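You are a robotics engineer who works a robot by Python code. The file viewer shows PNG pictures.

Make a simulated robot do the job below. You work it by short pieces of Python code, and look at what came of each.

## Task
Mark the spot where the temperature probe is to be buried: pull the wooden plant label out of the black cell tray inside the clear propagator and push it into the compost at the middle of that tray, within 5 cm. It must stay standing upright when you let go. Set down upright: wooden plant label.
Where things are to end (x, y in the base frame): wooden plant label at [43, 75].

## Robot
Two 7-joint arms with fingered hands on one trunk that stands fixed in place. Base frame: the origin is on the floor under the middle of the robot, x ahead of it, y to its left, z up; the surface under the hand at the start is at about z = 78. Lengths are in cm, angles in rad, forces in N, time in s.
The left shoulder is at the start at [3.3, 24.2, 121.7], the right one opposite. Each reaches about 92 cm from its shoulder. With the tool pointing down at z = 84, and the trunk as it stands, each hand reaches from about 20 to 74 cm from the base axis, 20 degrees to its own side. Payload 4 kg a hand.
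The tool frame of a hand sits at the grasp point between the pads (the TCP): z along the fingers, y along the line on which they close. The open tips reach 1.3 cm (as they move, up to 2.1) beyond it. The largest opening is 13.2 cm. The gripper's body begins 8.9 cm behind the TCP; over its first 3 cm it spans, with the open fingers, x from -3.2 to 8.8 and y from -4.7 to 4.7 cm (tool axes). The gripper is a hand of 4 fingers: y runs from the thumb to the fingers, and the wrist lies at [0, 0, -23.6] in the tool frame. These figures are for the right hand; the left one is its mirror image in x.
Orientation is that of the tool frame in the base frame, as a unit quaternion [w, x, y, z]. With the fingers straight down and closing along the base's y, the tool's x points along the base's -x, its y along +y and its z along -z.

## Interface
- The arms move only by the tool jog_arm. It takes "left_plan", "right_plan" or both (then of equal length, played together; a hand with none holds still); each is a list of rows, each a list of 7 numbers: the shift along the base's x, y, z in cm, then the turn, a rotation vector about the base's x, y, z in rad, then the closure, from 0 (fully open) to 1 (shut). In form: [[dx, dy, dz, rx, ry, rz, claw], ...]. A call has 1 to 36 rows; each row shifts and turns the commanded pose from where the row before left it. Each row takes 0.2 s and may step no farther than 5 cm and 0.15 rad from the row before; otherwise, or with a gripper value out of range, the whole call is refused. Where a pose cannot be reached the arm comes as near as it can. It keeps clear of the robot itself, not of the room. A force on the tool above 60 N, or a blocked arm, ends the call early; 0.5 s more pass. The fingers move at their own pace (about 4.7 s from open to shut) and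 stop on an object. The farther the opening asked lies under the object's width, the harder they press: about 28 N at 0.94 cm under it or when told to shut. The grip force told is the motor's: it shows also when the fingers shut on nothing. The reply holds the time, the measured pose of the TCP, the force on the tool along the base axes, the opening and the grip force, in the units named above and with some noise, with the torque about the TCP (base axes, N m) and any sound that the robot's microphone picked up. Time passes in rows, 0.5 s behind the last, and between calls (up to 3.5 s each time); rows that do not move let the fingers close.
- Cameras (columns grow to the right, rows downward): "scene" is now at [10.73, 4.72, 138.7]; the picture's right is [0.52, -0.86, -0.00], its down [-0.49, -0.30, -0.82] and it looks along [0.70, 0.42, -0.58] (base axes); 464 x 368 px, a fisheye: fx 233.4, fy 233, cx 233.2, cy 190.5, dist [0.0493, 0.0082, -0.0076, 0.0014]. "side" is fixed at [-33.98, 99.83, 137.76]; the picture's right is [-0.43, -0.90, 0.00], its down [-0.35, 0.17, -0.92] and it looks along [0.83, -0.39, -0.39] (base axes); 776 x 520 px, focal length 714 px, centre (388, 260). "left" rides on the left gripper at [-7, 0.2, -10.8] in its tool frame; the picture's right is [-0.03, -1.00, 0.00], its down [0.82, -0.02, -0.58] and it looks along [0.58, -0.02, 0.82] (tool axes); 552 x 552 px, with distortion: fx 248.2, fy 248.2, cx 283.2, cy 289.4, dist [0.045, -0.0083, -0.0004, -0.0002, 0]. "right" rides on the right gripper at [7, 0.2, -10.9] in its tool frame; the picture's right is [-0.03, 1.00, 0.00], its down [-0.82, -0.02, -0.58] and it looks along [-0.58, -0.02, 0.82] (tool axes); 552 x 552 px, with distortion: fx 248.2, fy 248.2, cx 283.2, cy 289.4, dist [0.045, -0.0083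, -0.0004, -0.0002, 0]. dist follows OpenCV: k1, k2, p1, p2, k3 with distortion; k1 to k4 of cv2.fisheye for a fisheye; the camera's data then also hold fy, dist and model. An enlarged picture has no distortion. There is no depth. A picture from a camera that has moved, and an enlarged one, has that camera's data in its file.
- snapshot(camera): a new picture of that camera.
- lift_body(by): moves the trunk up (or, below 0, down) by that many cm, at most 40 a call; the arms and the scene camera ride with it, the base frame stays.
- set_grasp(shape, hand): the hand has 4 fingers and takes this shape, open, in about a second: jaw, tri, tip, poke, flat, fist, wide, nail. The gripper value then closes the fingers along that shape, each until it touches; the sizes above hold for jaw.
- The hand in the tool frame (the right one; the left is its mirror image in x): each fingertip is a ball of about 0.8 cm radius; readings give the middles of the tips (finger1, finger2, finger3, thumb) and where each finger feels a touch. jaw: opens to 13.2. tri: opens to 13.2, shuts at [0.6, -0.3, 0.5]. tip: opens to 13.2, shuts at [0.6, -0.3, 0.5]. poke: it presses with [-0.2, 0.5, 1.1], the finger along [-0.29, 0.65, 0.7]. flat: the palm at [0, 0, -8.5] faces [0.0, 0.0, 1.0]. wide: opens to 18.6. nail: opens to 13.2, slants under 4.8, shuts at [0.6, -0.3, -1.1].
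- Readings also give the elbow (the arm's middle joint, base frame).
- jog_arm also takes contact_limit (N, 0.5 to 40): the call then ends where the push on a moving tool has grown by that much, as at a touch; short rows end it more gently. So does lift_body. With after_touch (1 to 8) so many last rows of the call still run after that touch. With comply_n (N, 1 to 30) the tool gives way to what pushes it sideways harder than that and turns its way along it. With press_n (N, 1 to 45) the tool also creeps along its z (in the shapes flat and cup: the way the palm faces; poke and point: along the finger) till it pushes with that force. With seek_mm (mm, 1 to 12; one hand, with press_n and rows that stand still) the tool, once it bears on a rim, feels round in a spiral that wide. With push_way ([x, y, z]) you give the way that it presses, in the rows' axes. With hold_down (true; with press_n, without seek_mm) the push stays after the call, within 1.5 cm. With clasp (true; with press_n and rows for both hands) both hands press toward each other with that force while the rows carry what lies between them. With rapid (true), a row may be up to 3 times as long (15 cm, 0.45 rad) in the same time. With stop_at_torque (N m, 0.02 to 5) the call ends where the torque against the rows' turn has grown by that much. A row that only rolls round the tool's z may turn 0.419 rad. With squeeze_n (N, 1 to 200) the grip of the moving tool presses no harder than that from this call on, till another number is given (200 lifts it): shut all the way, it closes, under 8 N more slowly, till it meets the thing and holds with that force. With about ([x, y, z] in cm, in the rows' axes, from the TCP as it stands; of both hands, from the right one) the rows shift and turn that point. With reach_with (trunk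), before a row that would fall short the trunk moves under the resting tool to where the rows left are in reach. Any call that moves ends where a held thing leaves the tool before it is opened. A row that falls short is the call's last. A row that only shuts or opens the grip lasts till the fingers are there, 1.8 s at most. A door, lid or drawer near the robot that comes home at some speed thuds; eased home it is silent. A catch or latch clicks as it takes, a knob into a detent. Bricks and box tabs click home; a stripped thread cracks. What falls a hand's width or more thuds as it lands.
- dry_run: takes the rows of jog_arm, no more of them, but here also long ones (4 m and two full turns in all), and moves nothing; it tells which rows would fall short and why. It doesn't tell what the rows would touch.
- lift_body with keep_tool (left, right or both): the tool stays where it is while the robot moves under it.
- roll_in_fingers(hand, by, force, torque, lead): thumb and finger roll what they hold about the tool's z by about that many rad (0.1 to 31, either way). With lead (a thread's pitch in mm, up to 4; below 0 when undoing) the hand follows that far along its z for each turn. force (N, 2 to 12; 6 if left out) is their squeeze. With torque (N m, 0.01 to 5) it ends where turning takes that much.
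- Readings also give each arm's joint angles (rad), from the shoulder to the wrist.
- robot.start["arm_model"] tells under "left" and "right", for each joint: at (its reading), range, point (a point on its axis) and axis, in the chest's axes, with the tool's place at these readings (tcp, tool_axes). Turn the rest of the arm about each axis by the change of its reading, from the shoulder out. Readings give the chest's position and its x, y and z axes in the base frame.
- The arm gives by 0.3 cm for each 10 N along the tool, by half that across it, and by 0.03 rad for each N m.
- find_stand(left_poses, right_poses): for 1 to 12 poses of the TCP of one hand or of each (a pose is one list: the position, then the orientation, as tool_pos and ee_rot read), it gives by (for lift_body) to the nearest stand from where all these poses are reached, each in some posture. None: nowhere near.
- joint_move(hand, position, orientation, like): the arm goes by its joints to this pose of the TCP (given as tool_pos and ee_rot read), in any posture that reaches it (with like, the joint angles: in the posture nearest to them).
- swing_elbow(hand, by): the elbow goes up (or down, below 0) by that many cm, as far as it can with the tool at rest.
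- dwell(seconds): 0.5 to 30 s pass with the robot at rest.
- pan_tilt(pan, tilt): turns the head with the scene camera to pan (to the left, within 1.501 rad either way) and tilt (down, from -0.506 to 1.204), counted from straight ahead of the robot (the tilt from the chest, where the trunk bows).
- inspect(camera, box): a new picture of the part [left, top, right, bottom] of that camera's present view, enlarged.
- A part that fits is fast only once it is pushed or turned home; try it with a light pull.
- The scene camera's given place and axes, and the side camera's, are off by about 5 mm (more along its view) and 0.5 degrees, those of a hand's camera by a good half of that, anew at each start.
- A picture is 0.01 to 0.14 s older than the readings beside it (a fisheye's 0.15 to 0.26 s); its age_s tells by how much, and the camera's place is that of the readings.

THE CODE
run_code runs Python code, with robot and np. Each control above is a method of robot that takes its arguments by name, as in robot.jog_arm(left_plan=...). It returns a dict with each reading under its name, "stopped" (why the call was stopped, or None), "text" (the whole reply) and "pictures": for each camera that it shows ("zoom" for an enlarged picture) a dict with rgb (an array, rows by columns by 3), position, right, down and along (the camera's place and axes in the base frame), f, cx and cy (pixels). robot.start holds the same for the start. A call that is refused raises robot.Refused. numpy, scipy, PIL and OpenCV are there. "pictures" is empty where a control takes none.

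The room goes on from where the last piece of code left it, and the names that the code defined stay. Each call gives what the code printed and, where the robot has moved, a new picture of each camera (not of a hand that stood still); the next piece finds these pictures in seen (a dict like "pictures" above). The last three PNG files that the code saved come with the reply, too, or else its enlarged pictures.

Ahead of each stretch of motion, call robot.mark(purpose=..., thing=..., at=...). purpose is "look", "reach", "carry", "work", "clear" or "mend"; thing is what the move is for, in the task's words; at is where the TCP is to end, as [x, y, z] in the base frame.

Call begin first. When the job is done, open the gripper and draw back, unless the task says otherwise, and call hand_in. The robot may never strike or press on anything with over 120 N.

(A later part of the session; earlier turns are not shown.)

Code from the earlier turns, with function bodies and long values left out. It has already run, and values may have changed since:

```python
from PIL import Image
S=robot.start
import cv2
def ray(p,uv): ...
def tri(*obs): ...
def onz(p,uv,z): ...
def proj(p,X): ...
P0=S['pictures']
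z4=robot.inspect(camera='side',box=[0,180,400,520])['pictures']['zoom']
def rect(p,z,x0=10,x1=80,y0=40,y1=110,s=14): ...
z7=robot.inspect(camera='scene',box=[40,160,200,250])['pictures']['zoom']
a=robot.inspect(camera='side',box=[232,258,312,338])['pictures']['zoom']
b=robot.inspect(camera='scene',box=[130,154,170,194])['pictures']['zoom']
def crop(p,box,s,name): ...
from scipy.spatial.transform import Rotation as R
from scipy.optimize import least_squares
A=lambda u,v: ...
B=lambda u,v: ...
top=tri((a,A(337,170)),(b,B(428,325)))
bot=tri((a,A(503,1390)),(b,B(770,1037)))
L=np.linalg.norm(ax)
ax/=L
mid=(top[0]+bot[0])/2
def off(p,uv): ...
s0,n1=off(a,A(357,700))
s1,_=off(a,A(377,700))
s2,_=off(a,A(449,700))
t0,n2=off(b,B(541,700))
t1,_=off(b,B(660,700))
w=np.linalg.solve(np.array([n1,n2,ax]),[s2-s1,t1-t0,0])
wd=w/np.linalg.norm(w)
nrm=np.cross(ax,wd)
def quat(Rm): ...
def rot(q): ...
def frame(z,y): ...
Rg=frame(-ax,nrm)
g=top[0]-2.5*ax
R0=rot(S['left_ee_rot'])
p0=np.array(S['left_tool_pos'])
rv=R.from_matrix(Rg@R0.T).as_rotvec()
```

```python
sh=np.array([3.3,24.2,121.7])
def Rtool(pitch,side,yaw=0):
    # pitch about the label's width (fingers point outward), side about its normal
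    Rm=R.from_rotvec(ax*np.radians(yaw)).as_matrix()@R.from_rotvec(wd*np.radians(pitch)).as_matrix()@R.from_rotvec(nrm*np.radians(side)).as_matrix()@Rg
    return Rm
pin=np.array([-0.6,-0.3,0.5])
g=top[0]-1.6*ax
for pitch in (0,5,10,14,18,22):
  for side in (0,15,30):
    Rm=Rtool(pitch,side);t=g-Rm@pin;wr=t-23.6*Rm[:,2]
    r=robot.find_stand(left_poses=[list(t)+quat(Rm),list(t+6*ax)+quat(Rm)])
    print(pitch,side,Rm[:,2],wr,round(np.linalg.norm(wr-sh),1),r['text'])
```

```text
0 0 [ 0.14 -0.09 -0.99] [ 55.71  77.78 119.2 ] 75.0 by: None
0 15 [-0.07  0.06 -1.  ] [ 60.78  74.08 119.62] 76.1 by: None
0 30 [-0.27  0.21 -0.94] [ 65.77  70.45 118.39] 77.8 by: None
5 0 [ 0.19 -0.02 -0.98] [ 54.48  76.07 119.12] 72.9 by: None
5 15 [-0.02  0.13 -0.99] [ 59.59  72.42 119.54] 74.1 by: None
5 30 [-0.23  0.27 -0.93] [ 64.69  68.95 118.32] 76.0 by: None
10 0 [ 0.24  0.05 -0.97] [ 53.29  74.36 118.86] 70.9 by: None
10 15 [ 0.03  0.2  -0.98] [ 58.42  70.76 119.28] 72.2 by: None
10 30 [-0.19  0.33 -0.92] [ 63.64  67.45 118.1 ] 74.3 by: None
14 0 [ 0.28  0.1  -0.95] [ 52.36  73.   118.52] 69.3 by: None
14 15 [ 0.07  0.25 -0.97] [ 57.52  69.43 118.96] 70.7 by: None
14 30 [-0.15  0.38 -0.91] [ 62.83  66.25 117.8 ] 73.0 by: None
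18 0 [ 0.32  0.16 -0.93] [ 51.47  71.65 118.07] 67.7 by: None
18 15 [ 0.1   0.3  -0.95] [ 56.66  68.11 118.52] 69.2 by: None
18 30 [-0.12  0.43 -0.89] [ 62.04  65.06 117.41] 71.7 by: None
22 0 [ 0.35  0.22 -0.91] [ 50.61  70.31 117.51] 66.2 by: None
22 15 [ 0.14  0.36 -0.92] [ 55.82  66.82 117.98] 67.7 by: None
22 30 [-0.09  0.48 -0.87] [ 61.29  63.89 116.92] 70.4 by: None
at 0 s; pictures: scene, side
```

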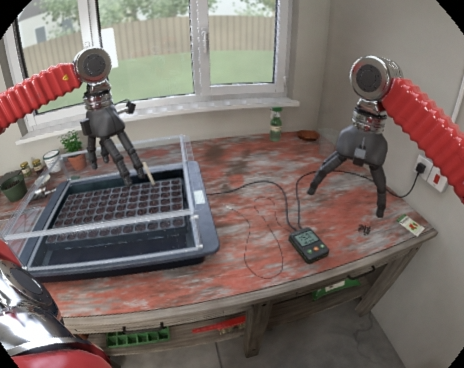

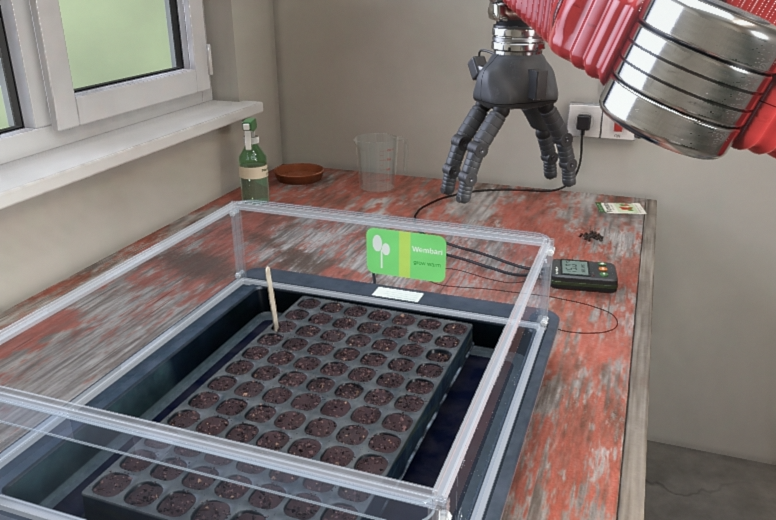

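```python
M=S['arm_model']['left'];Cp=np.array(S['chest position']);Ca=np.array(S['chest axes']).T
def fk(q,Cp=Cp,Ca=Ca):
    Rm=np.eye(3);t=np.zeros(3);pts=[]
    for i in range(7):
        p=np.array(M['point'][i]);pts.append(Cp+Ca@(Rm@p+t))
        Ri=R.from_rotvec(np.array(M['axis'][i])*(q[i]-M['at'][i])).as_matrix()
        t=t+Rm@(p-Ri@p);Rm=Rm@Ri
    return Cp+Ca@(Rm@np.array(M['tcp'])+t),Ca@Rm@np.array(M['tool_axes']).T,np.array(pts)
lo,hi=np.array(M['range']).T
def ik(t,Rm,q0):
    def f(q):
        p,Rr,_=fk(q);return np.r_[p-t,30*R.from_matrix(Rr@Rm.T).as_rotvec(),0.05*(q-q0)]
    s=least_squares(f,np.clip(q0,lo+.031,hi-.031),bounds=(lo+.03,hi-.03));return s.x,np.linalg.norm(s.fun[:6])
q0=np.array(M['at']);print(fk(q0))
def dr(poses,p0=p0,R0=R0,c=0.6):
    rows=[];p,Rr=p0,R0
    for t,Rm in poses:
        rows.append([float(v) for v in list(t-p)+list(R.from_matrix(Rm@Rr.T).as_rotvec())+[c]]);p,Rr=t,Rm
    return robot.dry_run(left_plan=rows)['text']
for pitch,side in ((16,0),(18,0),(20,0),(22,0),(25,0),(28,0),(32,0),(18,-12),(22,-12)):
    Rm=Rtool(pitch,side);t=g-Rm@pin
    q,e=ik(t,Rm,q0)
    print(pitch,side,q,round(e,2),fk(q)[2][3]);print('   ',dr([(t-7*Rm[:,2],Rm),(t,Rm)]).split('\n')[0])
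```

```text
(array([ 34.91,  51.4 , 113.21]), array([[-1., -0., -0.],
       [-0.,  1., -0.],
       [ 0., -0., -1.]]), array([[  3.27,  17.  , 121.68],
       [  3.27,  24.2 , 121.68],
       [  2.48,  34.52, 124.  ],
       [  3.63,  58.65, 130.22],
       [ 14.17,  58.27, 132.96],
       [ 34.92,  51.4 , 136.85],
       [ 34.91,  51.4 , 131.34]]))
16 0 [-1.12  2.31  0.    0.68 -0.21  0.83 -2.91] 1.89 [ 26.29  50.46 128.02]
    left hand would fall short: row 2 (row 2: joint 1 at its end (1 is at the shoulder); short by 3.3 cm and 0.0 rad; another posture of the arm reaches the last pose; with reach_with the robot looks for a place from which the rows are in reach)
18 0 [-1.12  2.31  0.    0.69 -0.22  0.8  -2.9 ] 1.33 [ 26.32  50.43 128.04]
    left hand would fall short: row 2 (row 2: joint 1 at its end (1 is at the shoulder); short by 2.0 cm and 0.0 rad; another posture of the arm reaches the last pose; with reach_with the robot looks for a place from which the rows are in reach)
20 0 [-1.12  2.31  0.    0.7  -0.24  0.77 -2.88] 0.78 [ 26.36  50.39 128.05]
    left hand would fall short: row 2 (row 2: joint 1 at its end (1 is at the shoulder); short by 0.8 cm and 0.0 rad; another posture of the arm reaches the last pose; with reach_with the robot looks for a place from which the rows are in reach)
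22 0 [-1.12  2.31  0.    0.71 -0.26  0.73 -2.87] 0.25 [ 26.38  50.37 128.06]
    every row is in reach
25 0 [-1.12  2.16  0.39  0.79 -0.85  0.72 -2.6 ] 0.0 [ 23.38  52.95 127.05]
    every row is in reach
28 0 [-1.09  2.11  0.46  0.89 -1.08  0.68 -2.45] 0.0 [ 21.91  53.91 127.1 ]
    every row is in reach
32 0 [-1.03  2.09  0.39  1.   -1.23  0.59 -2.29] 0.0 [ 21.05  54.27 127.94]
    every row is in reach
18 -12 [ 1.2   1.   -0.59  0.5  -1.95  1.24 -2.88] 0.0 [ 22.96  53.13 115.76]
    left hand would fall short: row 2 (row 2: joint 1, 7 at its end (1 is at the shoulder); short by 1.7 cm and 0.0 rad; another posture of the arm reaches the last pose; with reach_with the robot looks for a place from which the rows are in reach)
22 -12 [-1.12  2.1   0.36  0.76 -0.44  0.7  -2.97] 0.42 [ 21.63  54.23 126.28]
    every row is in reach
at 0 s; pictures: scene, side
```

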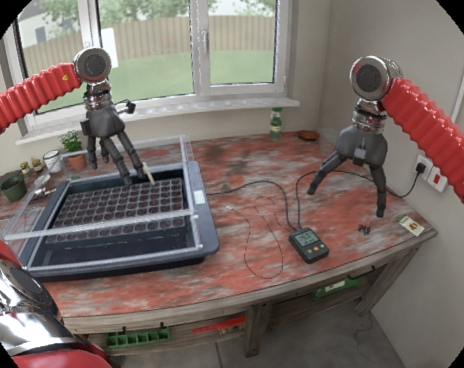

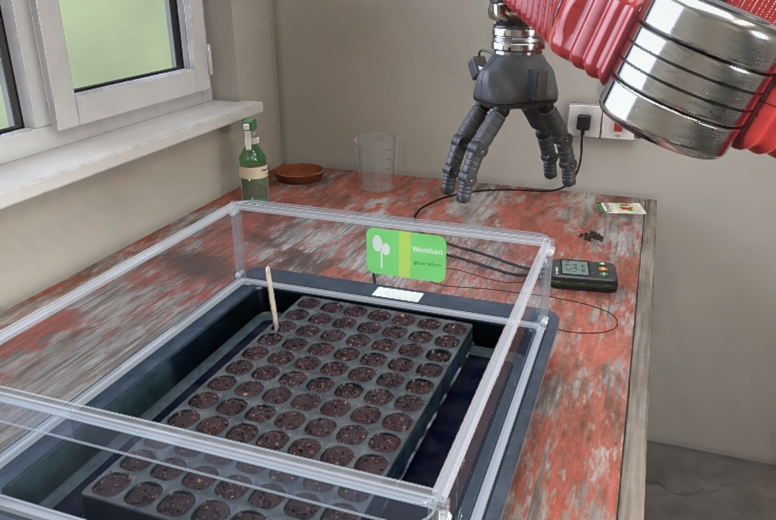

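```python
def ease(n):
    s=np.linspace(0,1,n+1);return s*s*(3-2*s)
def bez(P,s):
    P=[np.array(p,float) for p in P]
    while len(P)>1:P=[(1-s)*u+s*v for u,v in zip(P[:-1],P[1:])]
    return P[0]
def path(P,Ra,Rb,n,c,rs=None):
    ss=ease(n);rv=R.from_matrix(Rb@Ra.T).as_rotvec();rows=[]
    rs=ss if rs is None else rs
    for i in range(n):
        d=bez(P,ss[i+1])-bez(P,ss[i])
        rows.append([float(v) for v in list(d)+list(rv*(rs[i+1]-rs[i]))+[c if np.isscalar(c) else c[i]]])
    return rows
for pitch in (22,23,24,25):
  Rm=Rtool(pitch,0);g=top[0]-2.0*ax;t=g-Rm@pin;pre=t-5.5*Rm[:,2]
  rows=path([p0,pre-9*Rm[:,2],pre],R0,Rm,15,0.65)+path([pre,t],Rm,Rm,5,0.65)
  print(pitch,robot.dry_run(left_plan=rows)['text'].split('\n')[0])
  for yaw in (45,54,70,90):
    Rf=frame([0,0,-1],[np.cos(np.radians(yaw)),np.sin(np.radians(yaw)),0]);tf=np.array([43.2,73.5,95])-Rf@pin
    up=t+6*ax
    r2=rows+path([t,up],Rm,Rm,3,1)+path([up,tf+[0,0,6]],Rm,Rf,9,1)+path([tf+[0,0,6],tf],Rf,Rf,3,1)
    print('   ',yaw,robot.dry_run(left_plan=r2)['text'].split('\n')[0])
```

```text
22 every row is in reach
    45 every row is in reach
    54 every row is in reach
    70 every row is in reach
    90 every row is in reach
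23 every row is in reach
    45 every row is in reach
    54 every row is in reach
    70 every row is in reach
    90 every row is in reach
24 every row is in reach
    45 every row is in reach
    54 every row is in reach
    70 every row is in reach
    90 every row is in reach
25 every row is in reach
    45 every row is in reach
    54 every row is in reach
    70 every row is in reach
    90 every row is in reach
at 0 s; pictures: scene, side
```

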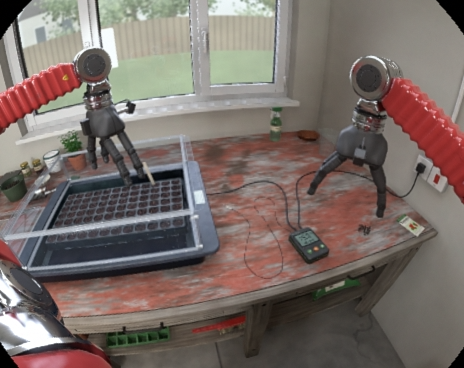

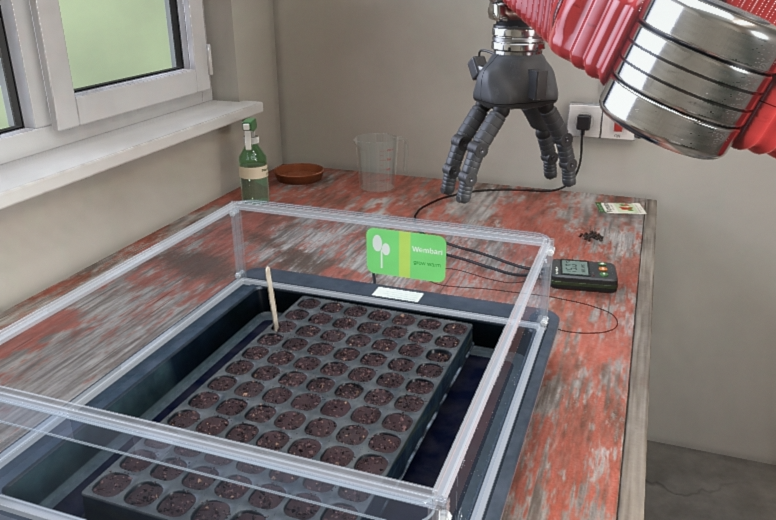

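```python
Rm=Rtool(22,0);g=top[0]-2.0*ax;t=g-Rm@pin;pre=t-5.0*Rm[:,2]
robot.mark(purpose='reach',thing='wooden plant label',at=[float(v) for v in t])
r=robot.set_grasp(shape='tip',hand='left');print(r['left_fingertips'],r['left_tool_pos'])
rows=path([p0,pre-9*Rm[:,2],pre],R0,Rm,16,0.7)
r=robot.jog_arm(left_plan=rows);print(r['text']);print(pre,quat(Rm))
cmd=pre.copy();Rc=Rm.copy()
```

```text
[[-1.81, 7.38, 0.48], [1.8, 7.38, 0.47], [1.84, -7.35, 0.5], [-1.8, -7.46, 0.47]] [35.03, 51.47, 113.04]
time: 5.2
left_tool_pos: [57.11, 74.26, 100.18]
left_ee_rot: [0.138, 0.287, 0.935, 0.159]
left_contact_force: [0.8, 0.2, 0.7]
left_torque: [-0.03, 0.03, -0.01]
left_gripper_width: 4.03
left_gripper_force: 0.0
left_shape: tip
left_fingertips: [[-1.81, 2.89, 0.57], [1.8, 2.76, 0.5], [1.8, -2.79, 0.47], [-1.81, -2.79, 0.5]]
left_joint angles: [-0.972, 2.066, 0.504, 0.904, -1.094, 0.89, -2.51]
left_elbow: [20.27, 54.91, 128.57]
right_tool_pos: [54.2, 3.49, 110.95]
right_ee_rot: [-0.001, -0.001, 1.0, -0.001]
right_contact_force: [-0.5, 0.8, 0.3]
right_torque: [0.0, 0.0, -0.03]
right_gripper_width: 13.2
right_gripper_force: 0.0
right_shape: jaw
right_fingertips: [[1.86, 7.48, 0.52], [-1.8, 7.38, 0.54], [-1.81, -7.49, 0.5], [1.77, -7.42, 0.62]]
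right_joint angles: [1.593, 0.026, -1.108, 1.211, 1.37, -1.991, -0.436]
right_elbow: [39.08, -22.32, 122.01]
left joints allow a turn about the tool's z of: [0.524, -6.109]
trunk travel left (down, up): [-44.3, 31.2]
chest position: [1.39, -0.03, 121.61]
chest axes: [[0.9987, 0.0002, -0.0516], [-0.0002, 1.0, 0.0], [0.0516, 0.0001, 0.9987]]
head pan, tilt: [0.545, 0.614]
[ 57.24  74.27 100.18] [0.1404106202285295, 0.2875619687005294, 0.9340880868711109, 0.15834272275536868]
at 5 s; pictures: scene, left, side
```

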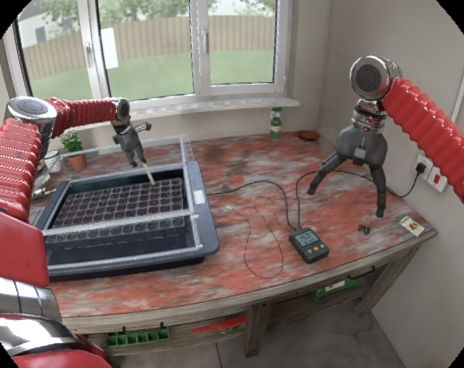

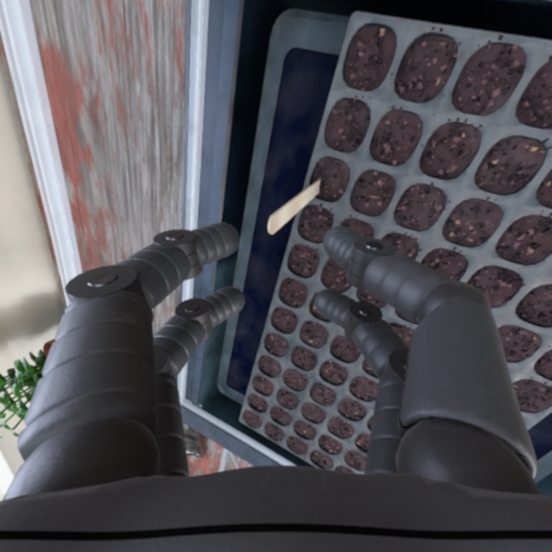

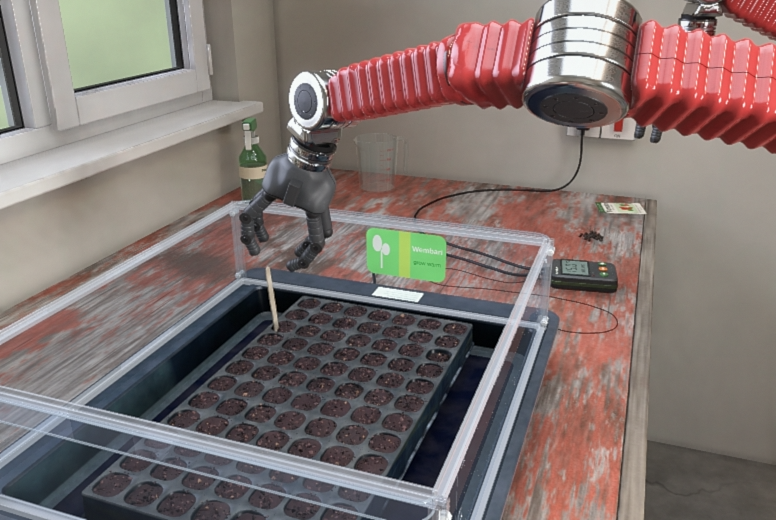

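```python
def tips(r):
    return np.array(r['left_tool_pos'])+np.array(r['left_fingertips'])@rot(r['left_ee_rot']).T
def over(p,pts,balls,name,s=2):
    im=cv2.resize(np.ascontiguousarray(p['rgb']),None,fx=s,fy=s,interpolation=cv2.INTER_CUBIC)
    for X in pts:
        u,v=proj(p,X)[0]*s;cv2.drawMarker(im,(int(u),int(v)),(255,0,0),cv2.MARKER_CROSS,12,1)
    for X in balls:
        d=X-p['position'];d/=np.linalg.norm(d);e1=np.cross(d,[0,0,1]);e1/=np.linalg.norm(e1);e2=np.cross(d,e1)
        c=[X+0.8*(np.cos(k)*e1+np.sin(k)*e2) for k in np.linspace(0,6.283,40)]
        cv2.polylines(im,[np.round(proj(p,c)*s).astype(np.int32)],True,(0,255,0),1)
    Image.fromarray(im).save(name)
h1=robot.inspect(camera='left',box=[190,150,380,340])['pictures']['zoom']
c1=robot.inspect(camera='scene',box=[118,144,164,190])['pictures']['zoom']
s1=robot.inspect(camera='side',box=[220,225,330,335])['pictures']['zoom']
for p,n in ((h1,'h'),(c1,'c'),(s1,'s')): over(p,[top[0],bot[0]],tips(r),n+'.png',2 if n!='c' else 3)
```

```text
at 5 s; pictures: h.png, c.png, s.png
```

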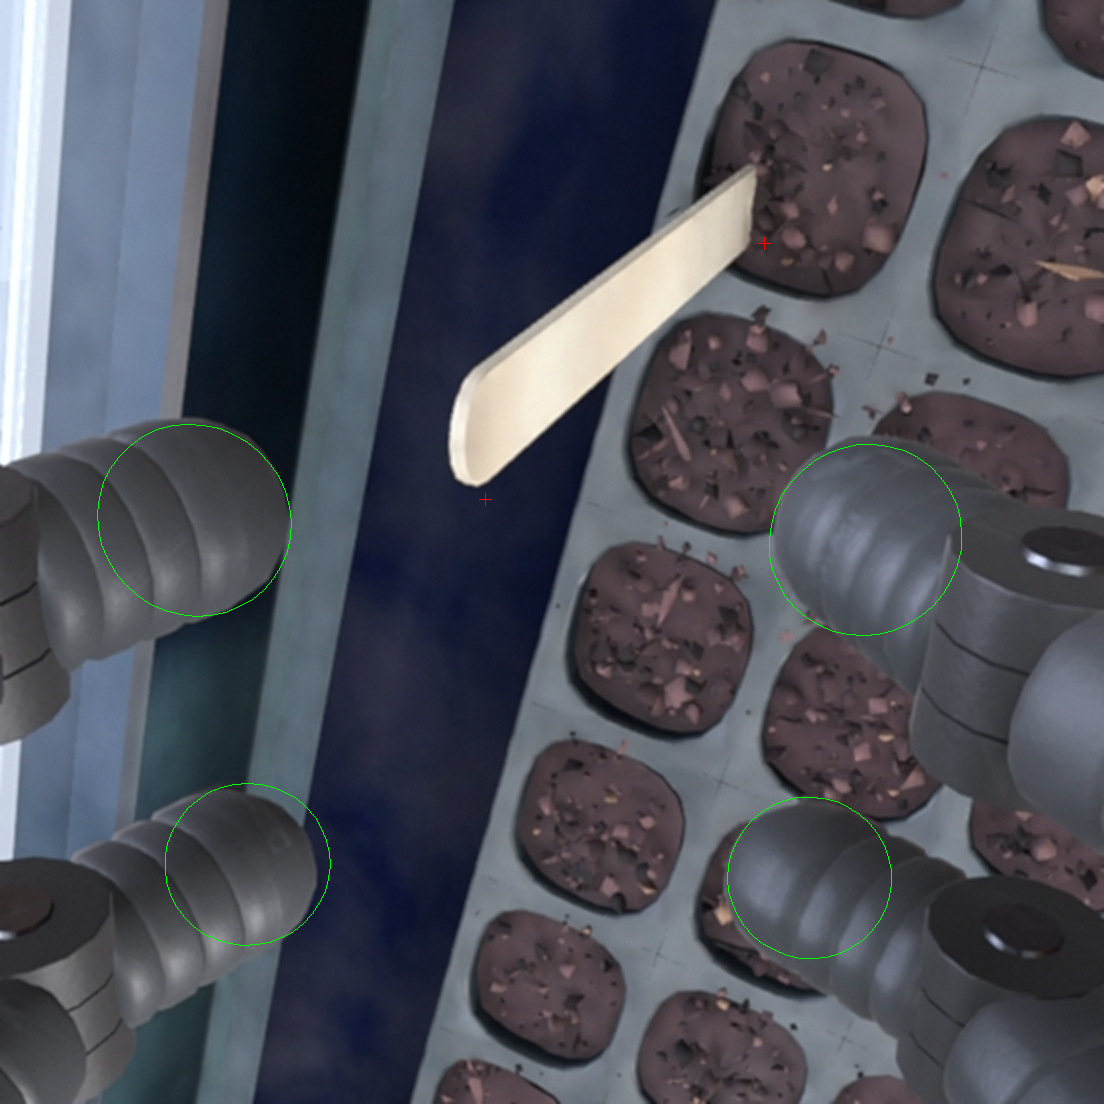

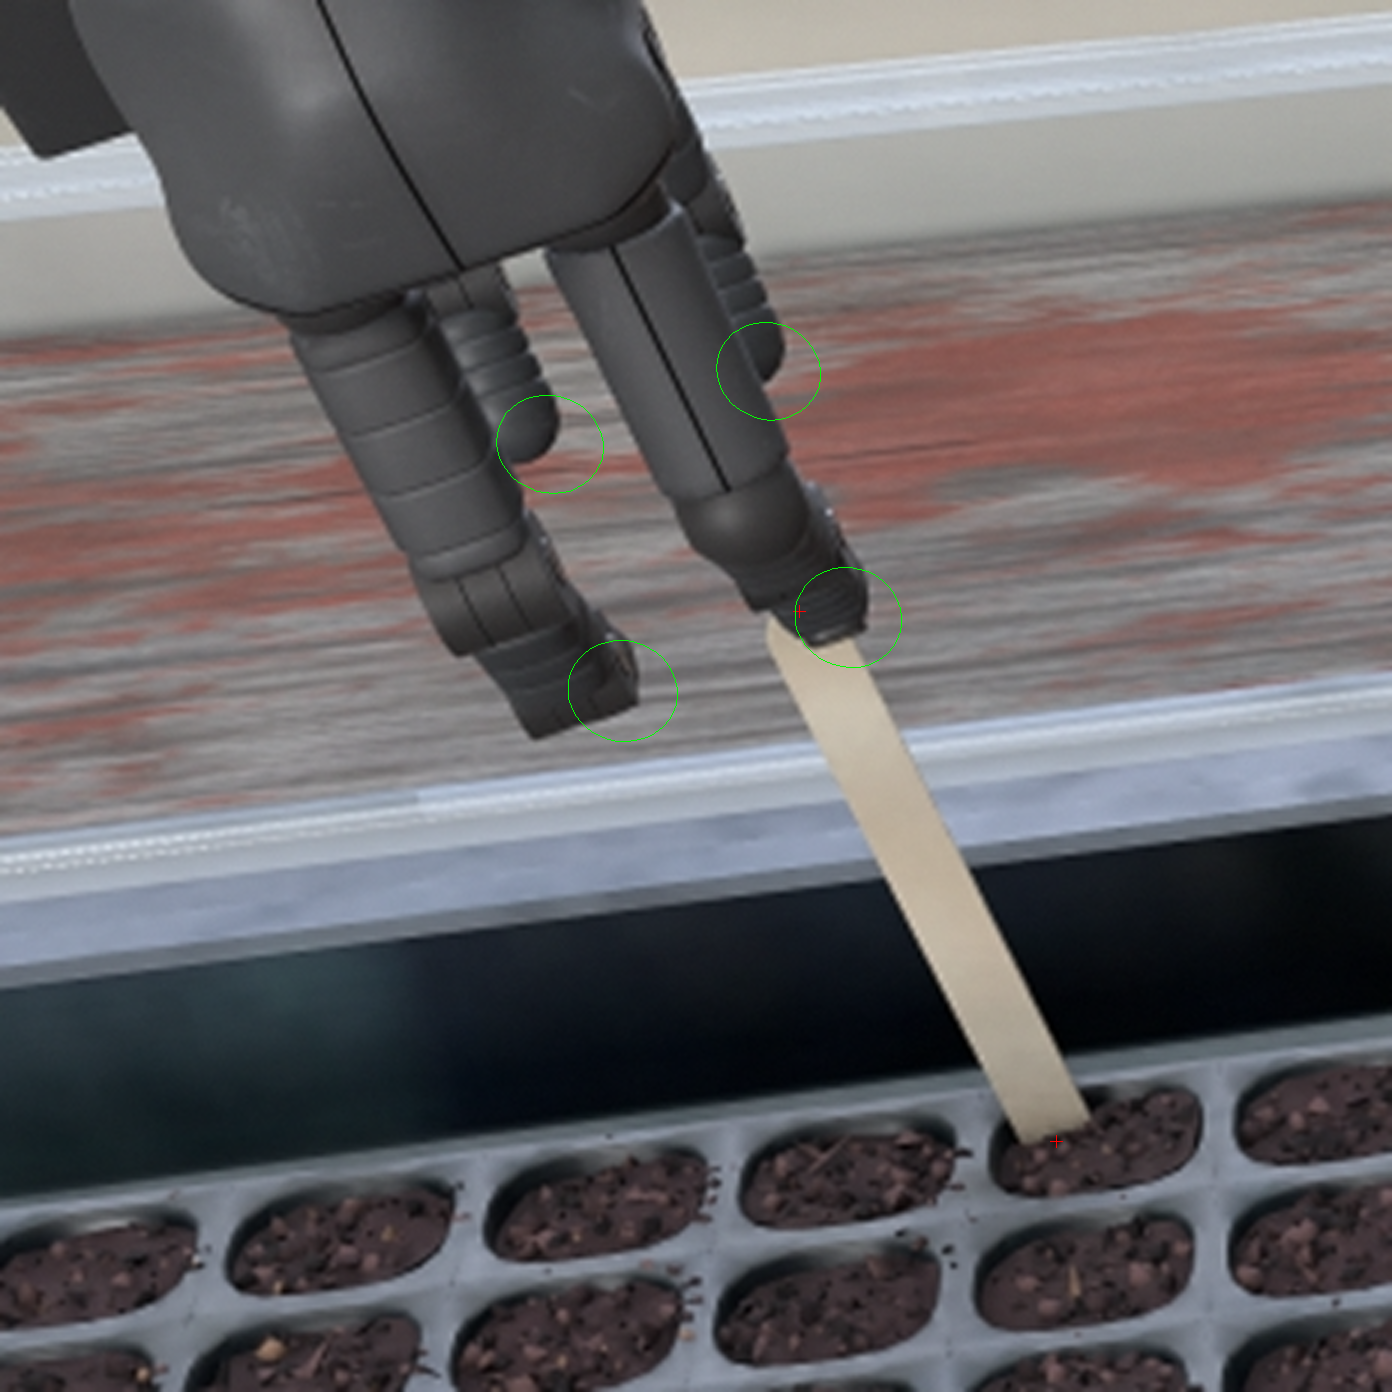

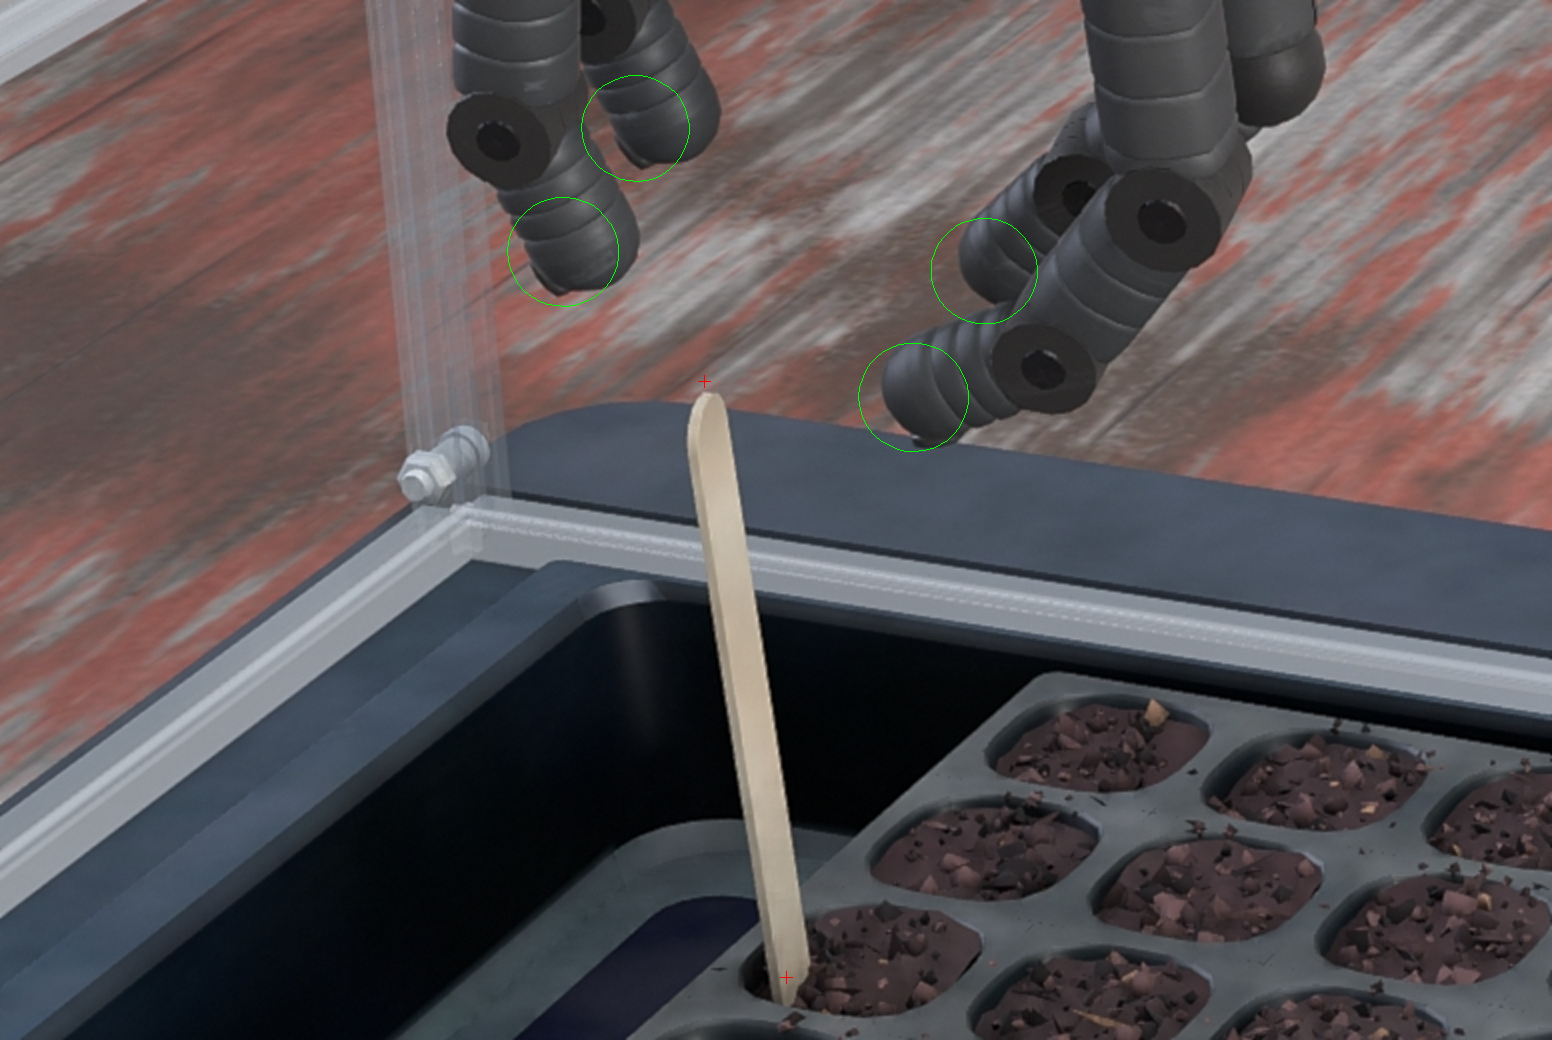

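```python
def corr(p,uv_pred,uv_act):
    _,d1=ray(p,uv_act);_,d2=ray(p,uv_pred);return R.from_rotvec(np.cross(d1,d2)).as_matrix()
CR={'scene':corr(c1,(700/3,520/3),((700-40)/3,(520-29)/3)),'side':corr(s1,(780/2,260/2),((780+25)/2,(260-16)/2)),'left':corr(h1,(265,265),(265,262.5))}
def fx(p,cam):
    q=dict(p)
    for k in('right','down','along'):q[k]=CR[cam]@np.array(p[k])
    return q
aa,bb,hh=fx(a,'side'),fx(b,'scene'),fx(h1,'left')
print(tri((aa,A(337,170)),(bb,B(428,325))),tri((aa,A(503,1390)),(bb,B(770,1037))))
T=tri((aa,A(337,170)),(bb,B(428,325)),(hh,(456/2,445/2)));Bt=tri((aa,A(503,1390)),(bb,B(770,1037)),(hh,(750/2,205/2)))
print(T,Bt)
T=T[0];Bt=Bt[0];ax2=(T-Bt)/np.linalg.norm(T-Bt);print(ax2,np.linalg.norm(T-Bt))
print('top in tool',rot(r['left_ee_rot']).T@(T-np.array(r['left_tool_pos'])))
pin=np.array([-1.8,0,0.5]);g=T-2.0*ax2;t=g-Rc@pin;print(g,t,Rc.T@(t-cmd))
rows=path([cmd,t-2*Rc[:,2],t],Rc,Rc,6,0.8)
print(robot.dry_run(left_plan=rows)['text'])
```

```text
(array([59.99, 75.21, 96.41]), [0.02, 0.02]) (array([61.69, 74.11, 84.93]), [0.05, 0.05])
(array([59.91, 75.28, 96.46]), [0.06, 0.11, 0.14]) (array([61.6 , 74.12, 84.97]), [0.06, 0.08, 0.07])
[-0.14  0.1   0.98] 11.672546777524493
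top in tool [-1.02  0.79  4.59]
[60.2  75.08 94.5 ] [58.6  76.02 94.64] [ 0.89 -0.05  5.9 ]
every row is in reach
left fingertips at the last pose, as now bent (base frame): [[61.5, 77.2, 95.7], [58.6, 79.3, 95.1], [55.9, 74.9, 92.9], [58.8, 72.8, 93.6]]
at 5 s; pictures: scene, side
```

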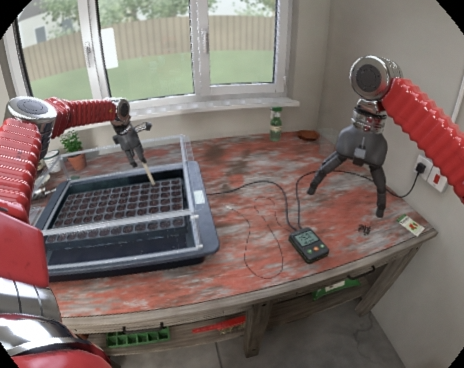

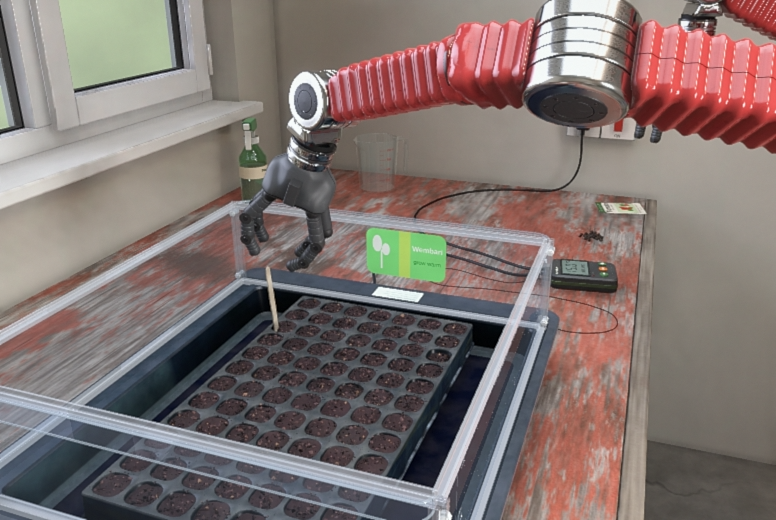

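```python
robot.mark(purpose='reach',thing='wooden plant label',at=[float(v) for v in t])
rows=path([cmd,t-2*Rc[:,2],t],Rc,Rc,6,[0.7,0.7,0.72,0.76,0.8,0.86])
r=robot.jog_arm(left_plan=rows);cmd=t.copy()
def show(r):
    print('\n'.join(l for l in r['text'].split('\n') if not l.startswith(('right','chest','head','trunk'))));print('stopped',r['stopped'])
show(r);print(cmd)
def look(pts=(),hb=[190,130,380,320],cb=[118,148,168,198],sb=[220,235,330,345]):
    h=fx(robot.inspect(camera='left',box=hb)['pictures']['zoom'],'left')
    c=fx(robot.inspect(camera='scene',box=cb)['pictures']['zoom'],'scene')
    s=fx(robot.inspect(camera='side',box=sb)['pictures']['zoom'],'side')
    for p,n in ((h,'h'),(c,'c'),(s,'s')): over(p,pts,tips(r),n+'.png',2)
    return h,c,s
h2,c2,s2=look([T,Bt,g])
```

```text
time: 7.0
left_tool_pos: [58.46, 76.05, 95.01]
left_ee_rot: [0.141, 0.289, 0.933, 0.161]
left_contact_force: [-0.3, -0.1, 0.2]
left_torque: [0.0, -0.03, -0.01]
left_gripper_width: 1.8
left_gripper_force: 0.1
left_shape: tip
left_fingertips: [[-1.86, 1.46, 0.42], [1.77, 1.37, 0.52], [1.9, -1.41, 0.45], [-1.79, -1.68, 0.49]]
left_joint angles: [-1.157, 2.3, 0.003, 0.684, -0.215, 0.726, -2.904]
left_elbow: [26.65, 50.45, 127.1]
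left joints allow a turn about the tool's z of: [0.175, -5.76]
stopped None
[58.6  76.02 94.64]
at 7 s; pictures: scene, left, side, h.png, c.png, s.png
```

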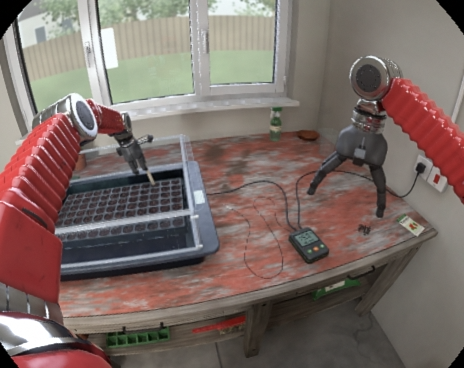

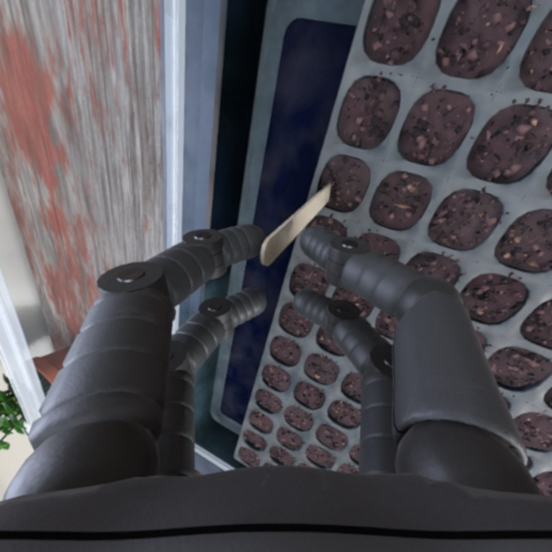

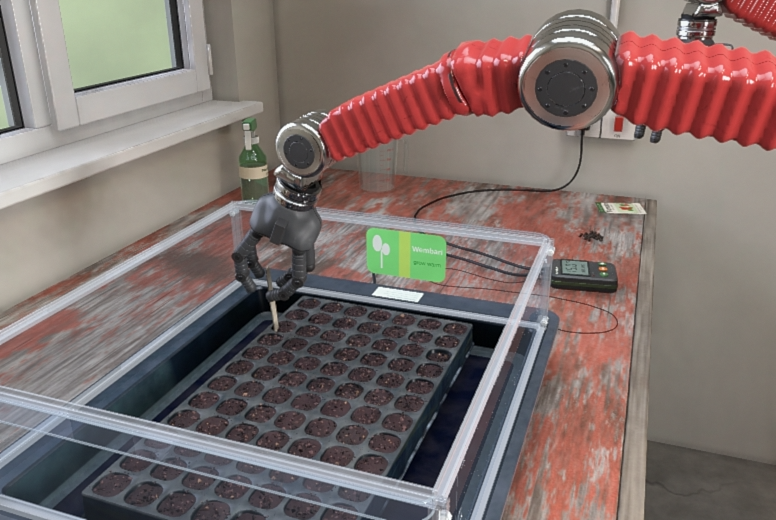

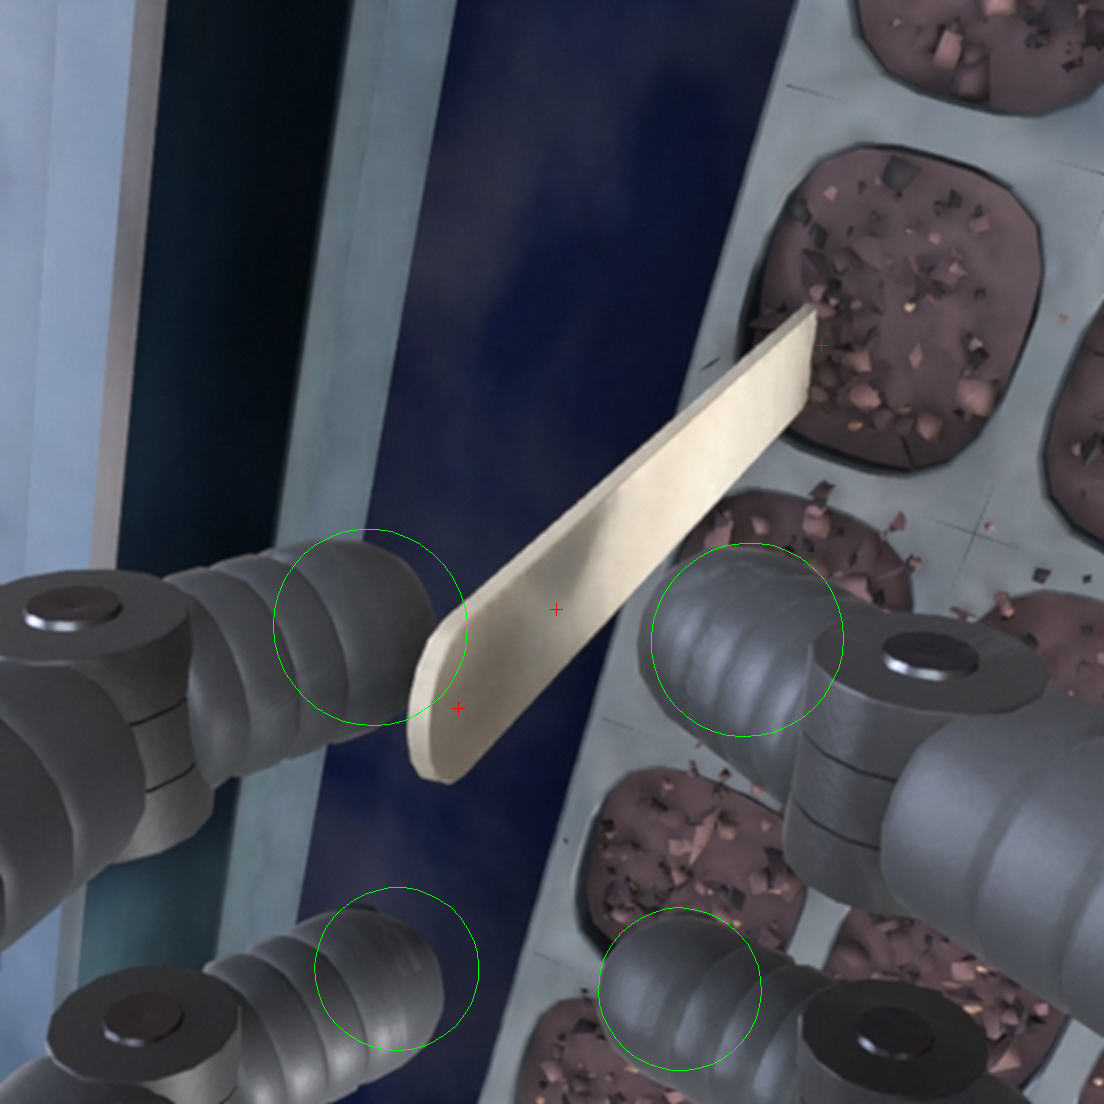

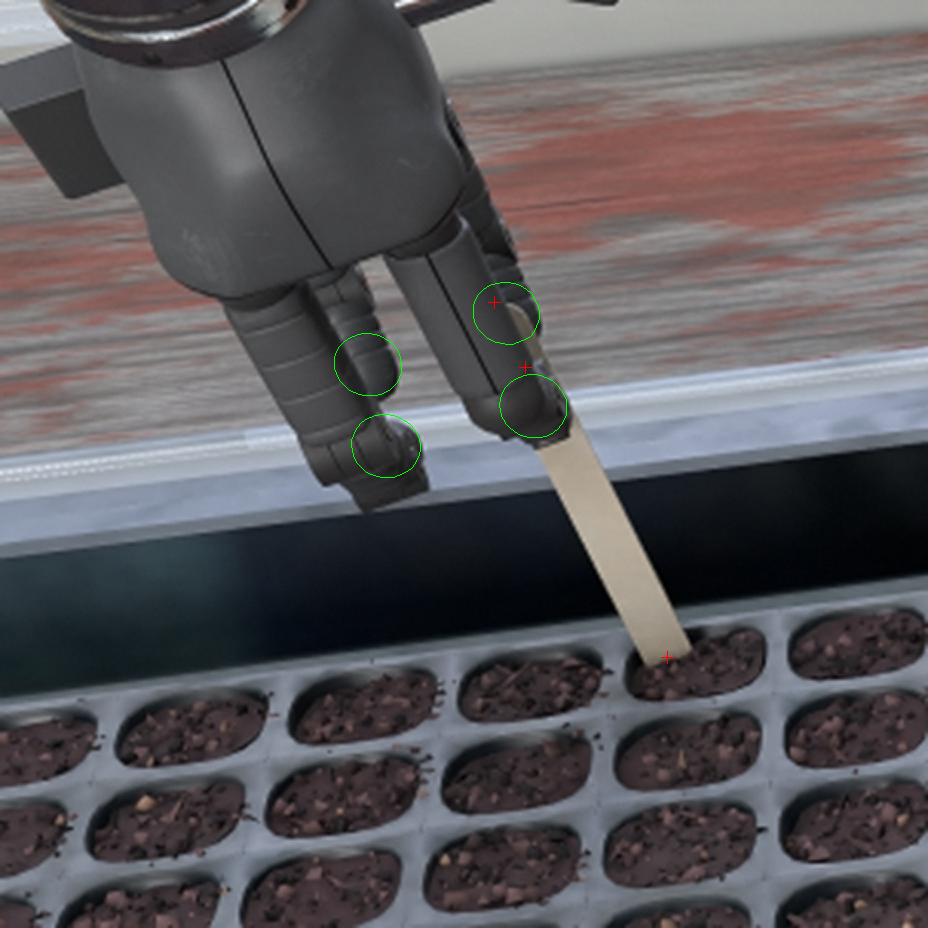

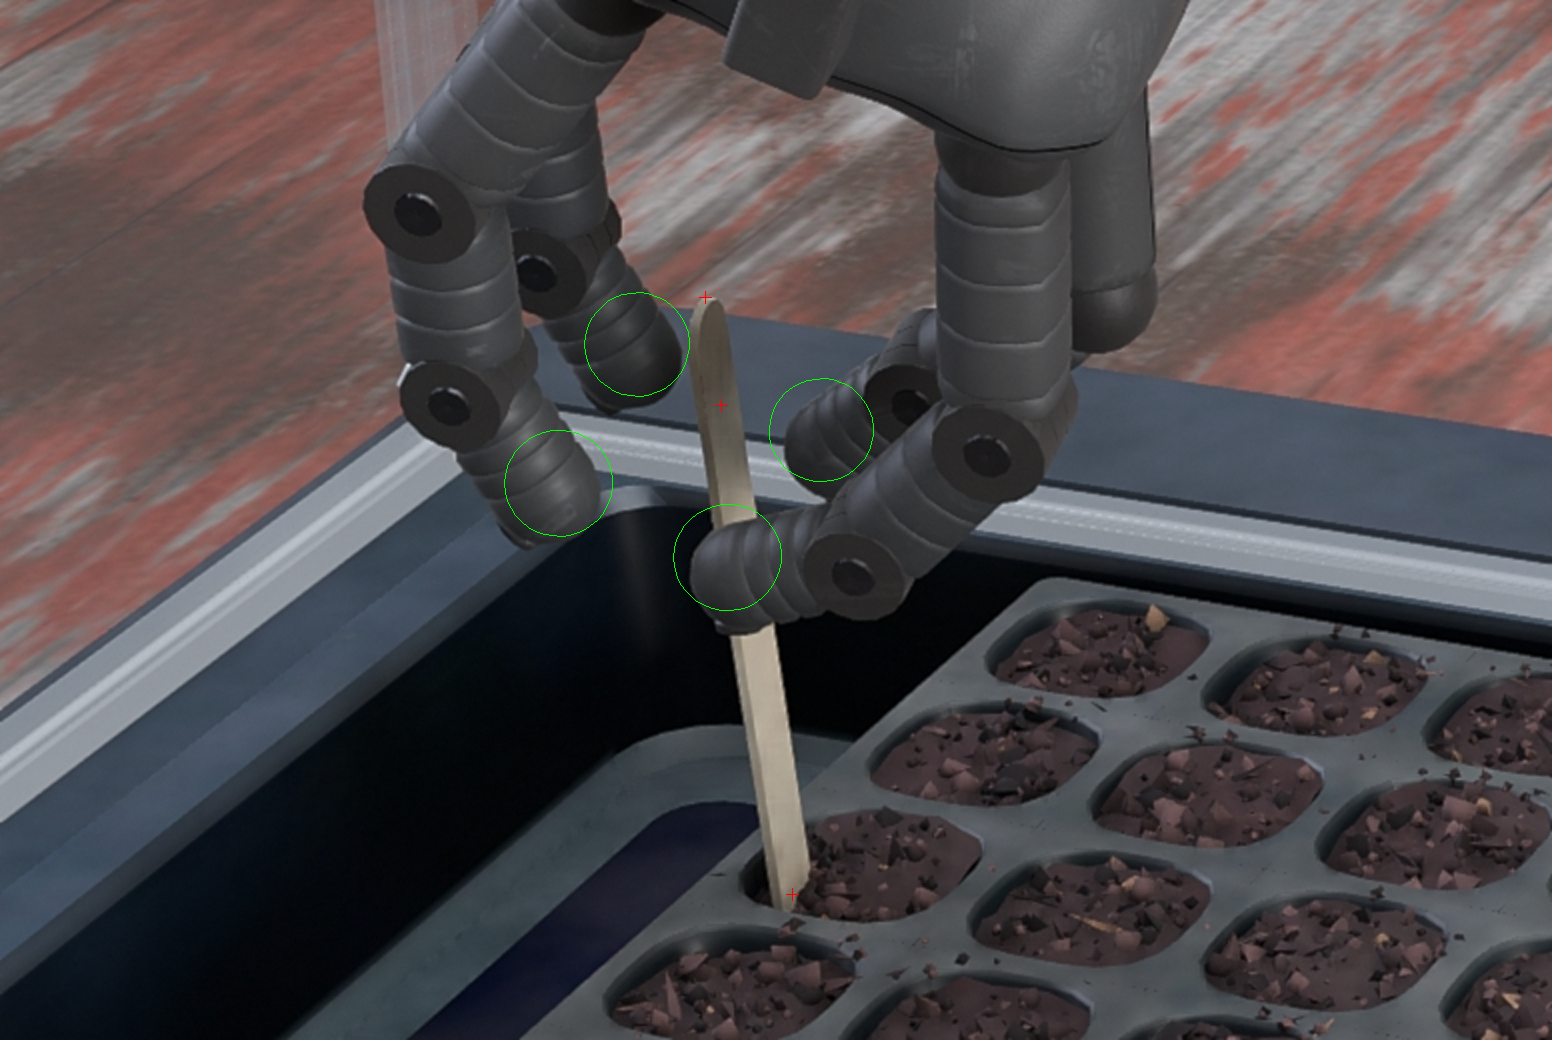

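```python
r=robot.jog_arm(left_plan=[[0,0,0,0,0,0,1.0]]*2,squeeze_n=18)
show(r)
h3,c3,s3=look([T,Bt,g])
```

```text
time: 8.8
left_tool_pos: [58.41, 75.82, 94.82]
left_ee_rot: [0.138, 0.288, 0.934, 0.159]
left_contact_force: [-0.7, -1.1, 0.6]
left_mean force: [-0.14, -0.23, -0.15]
left_torque: [0.0, 0.04, -0.05]
left_gripper_width: 0.0
left_gripper_force: 17.9
left_shape: tip
left_fingertips: [[-1.87, 0.54, 0.45], [1.8, 0.5, 0.43], [1.82, -0.51, 0.45], [-1.75, -0.58, 0.41]]
left_touch: [[-1.88, 0.17, 0.35], -, -, [-1.76, -0.16, 0.61]]
left_joint angles: [-1.157, 2.3, 0.005, 0.684, -0.216, 0.73, -2.902]
left_elbow: [26.53, 50.57, 126.91]
left joints allow a turn about the tool's z of: [0.175, -5.76]
stopped None
at 9 s; pictures: scene, left, side, h.png, c.png, s.png
```

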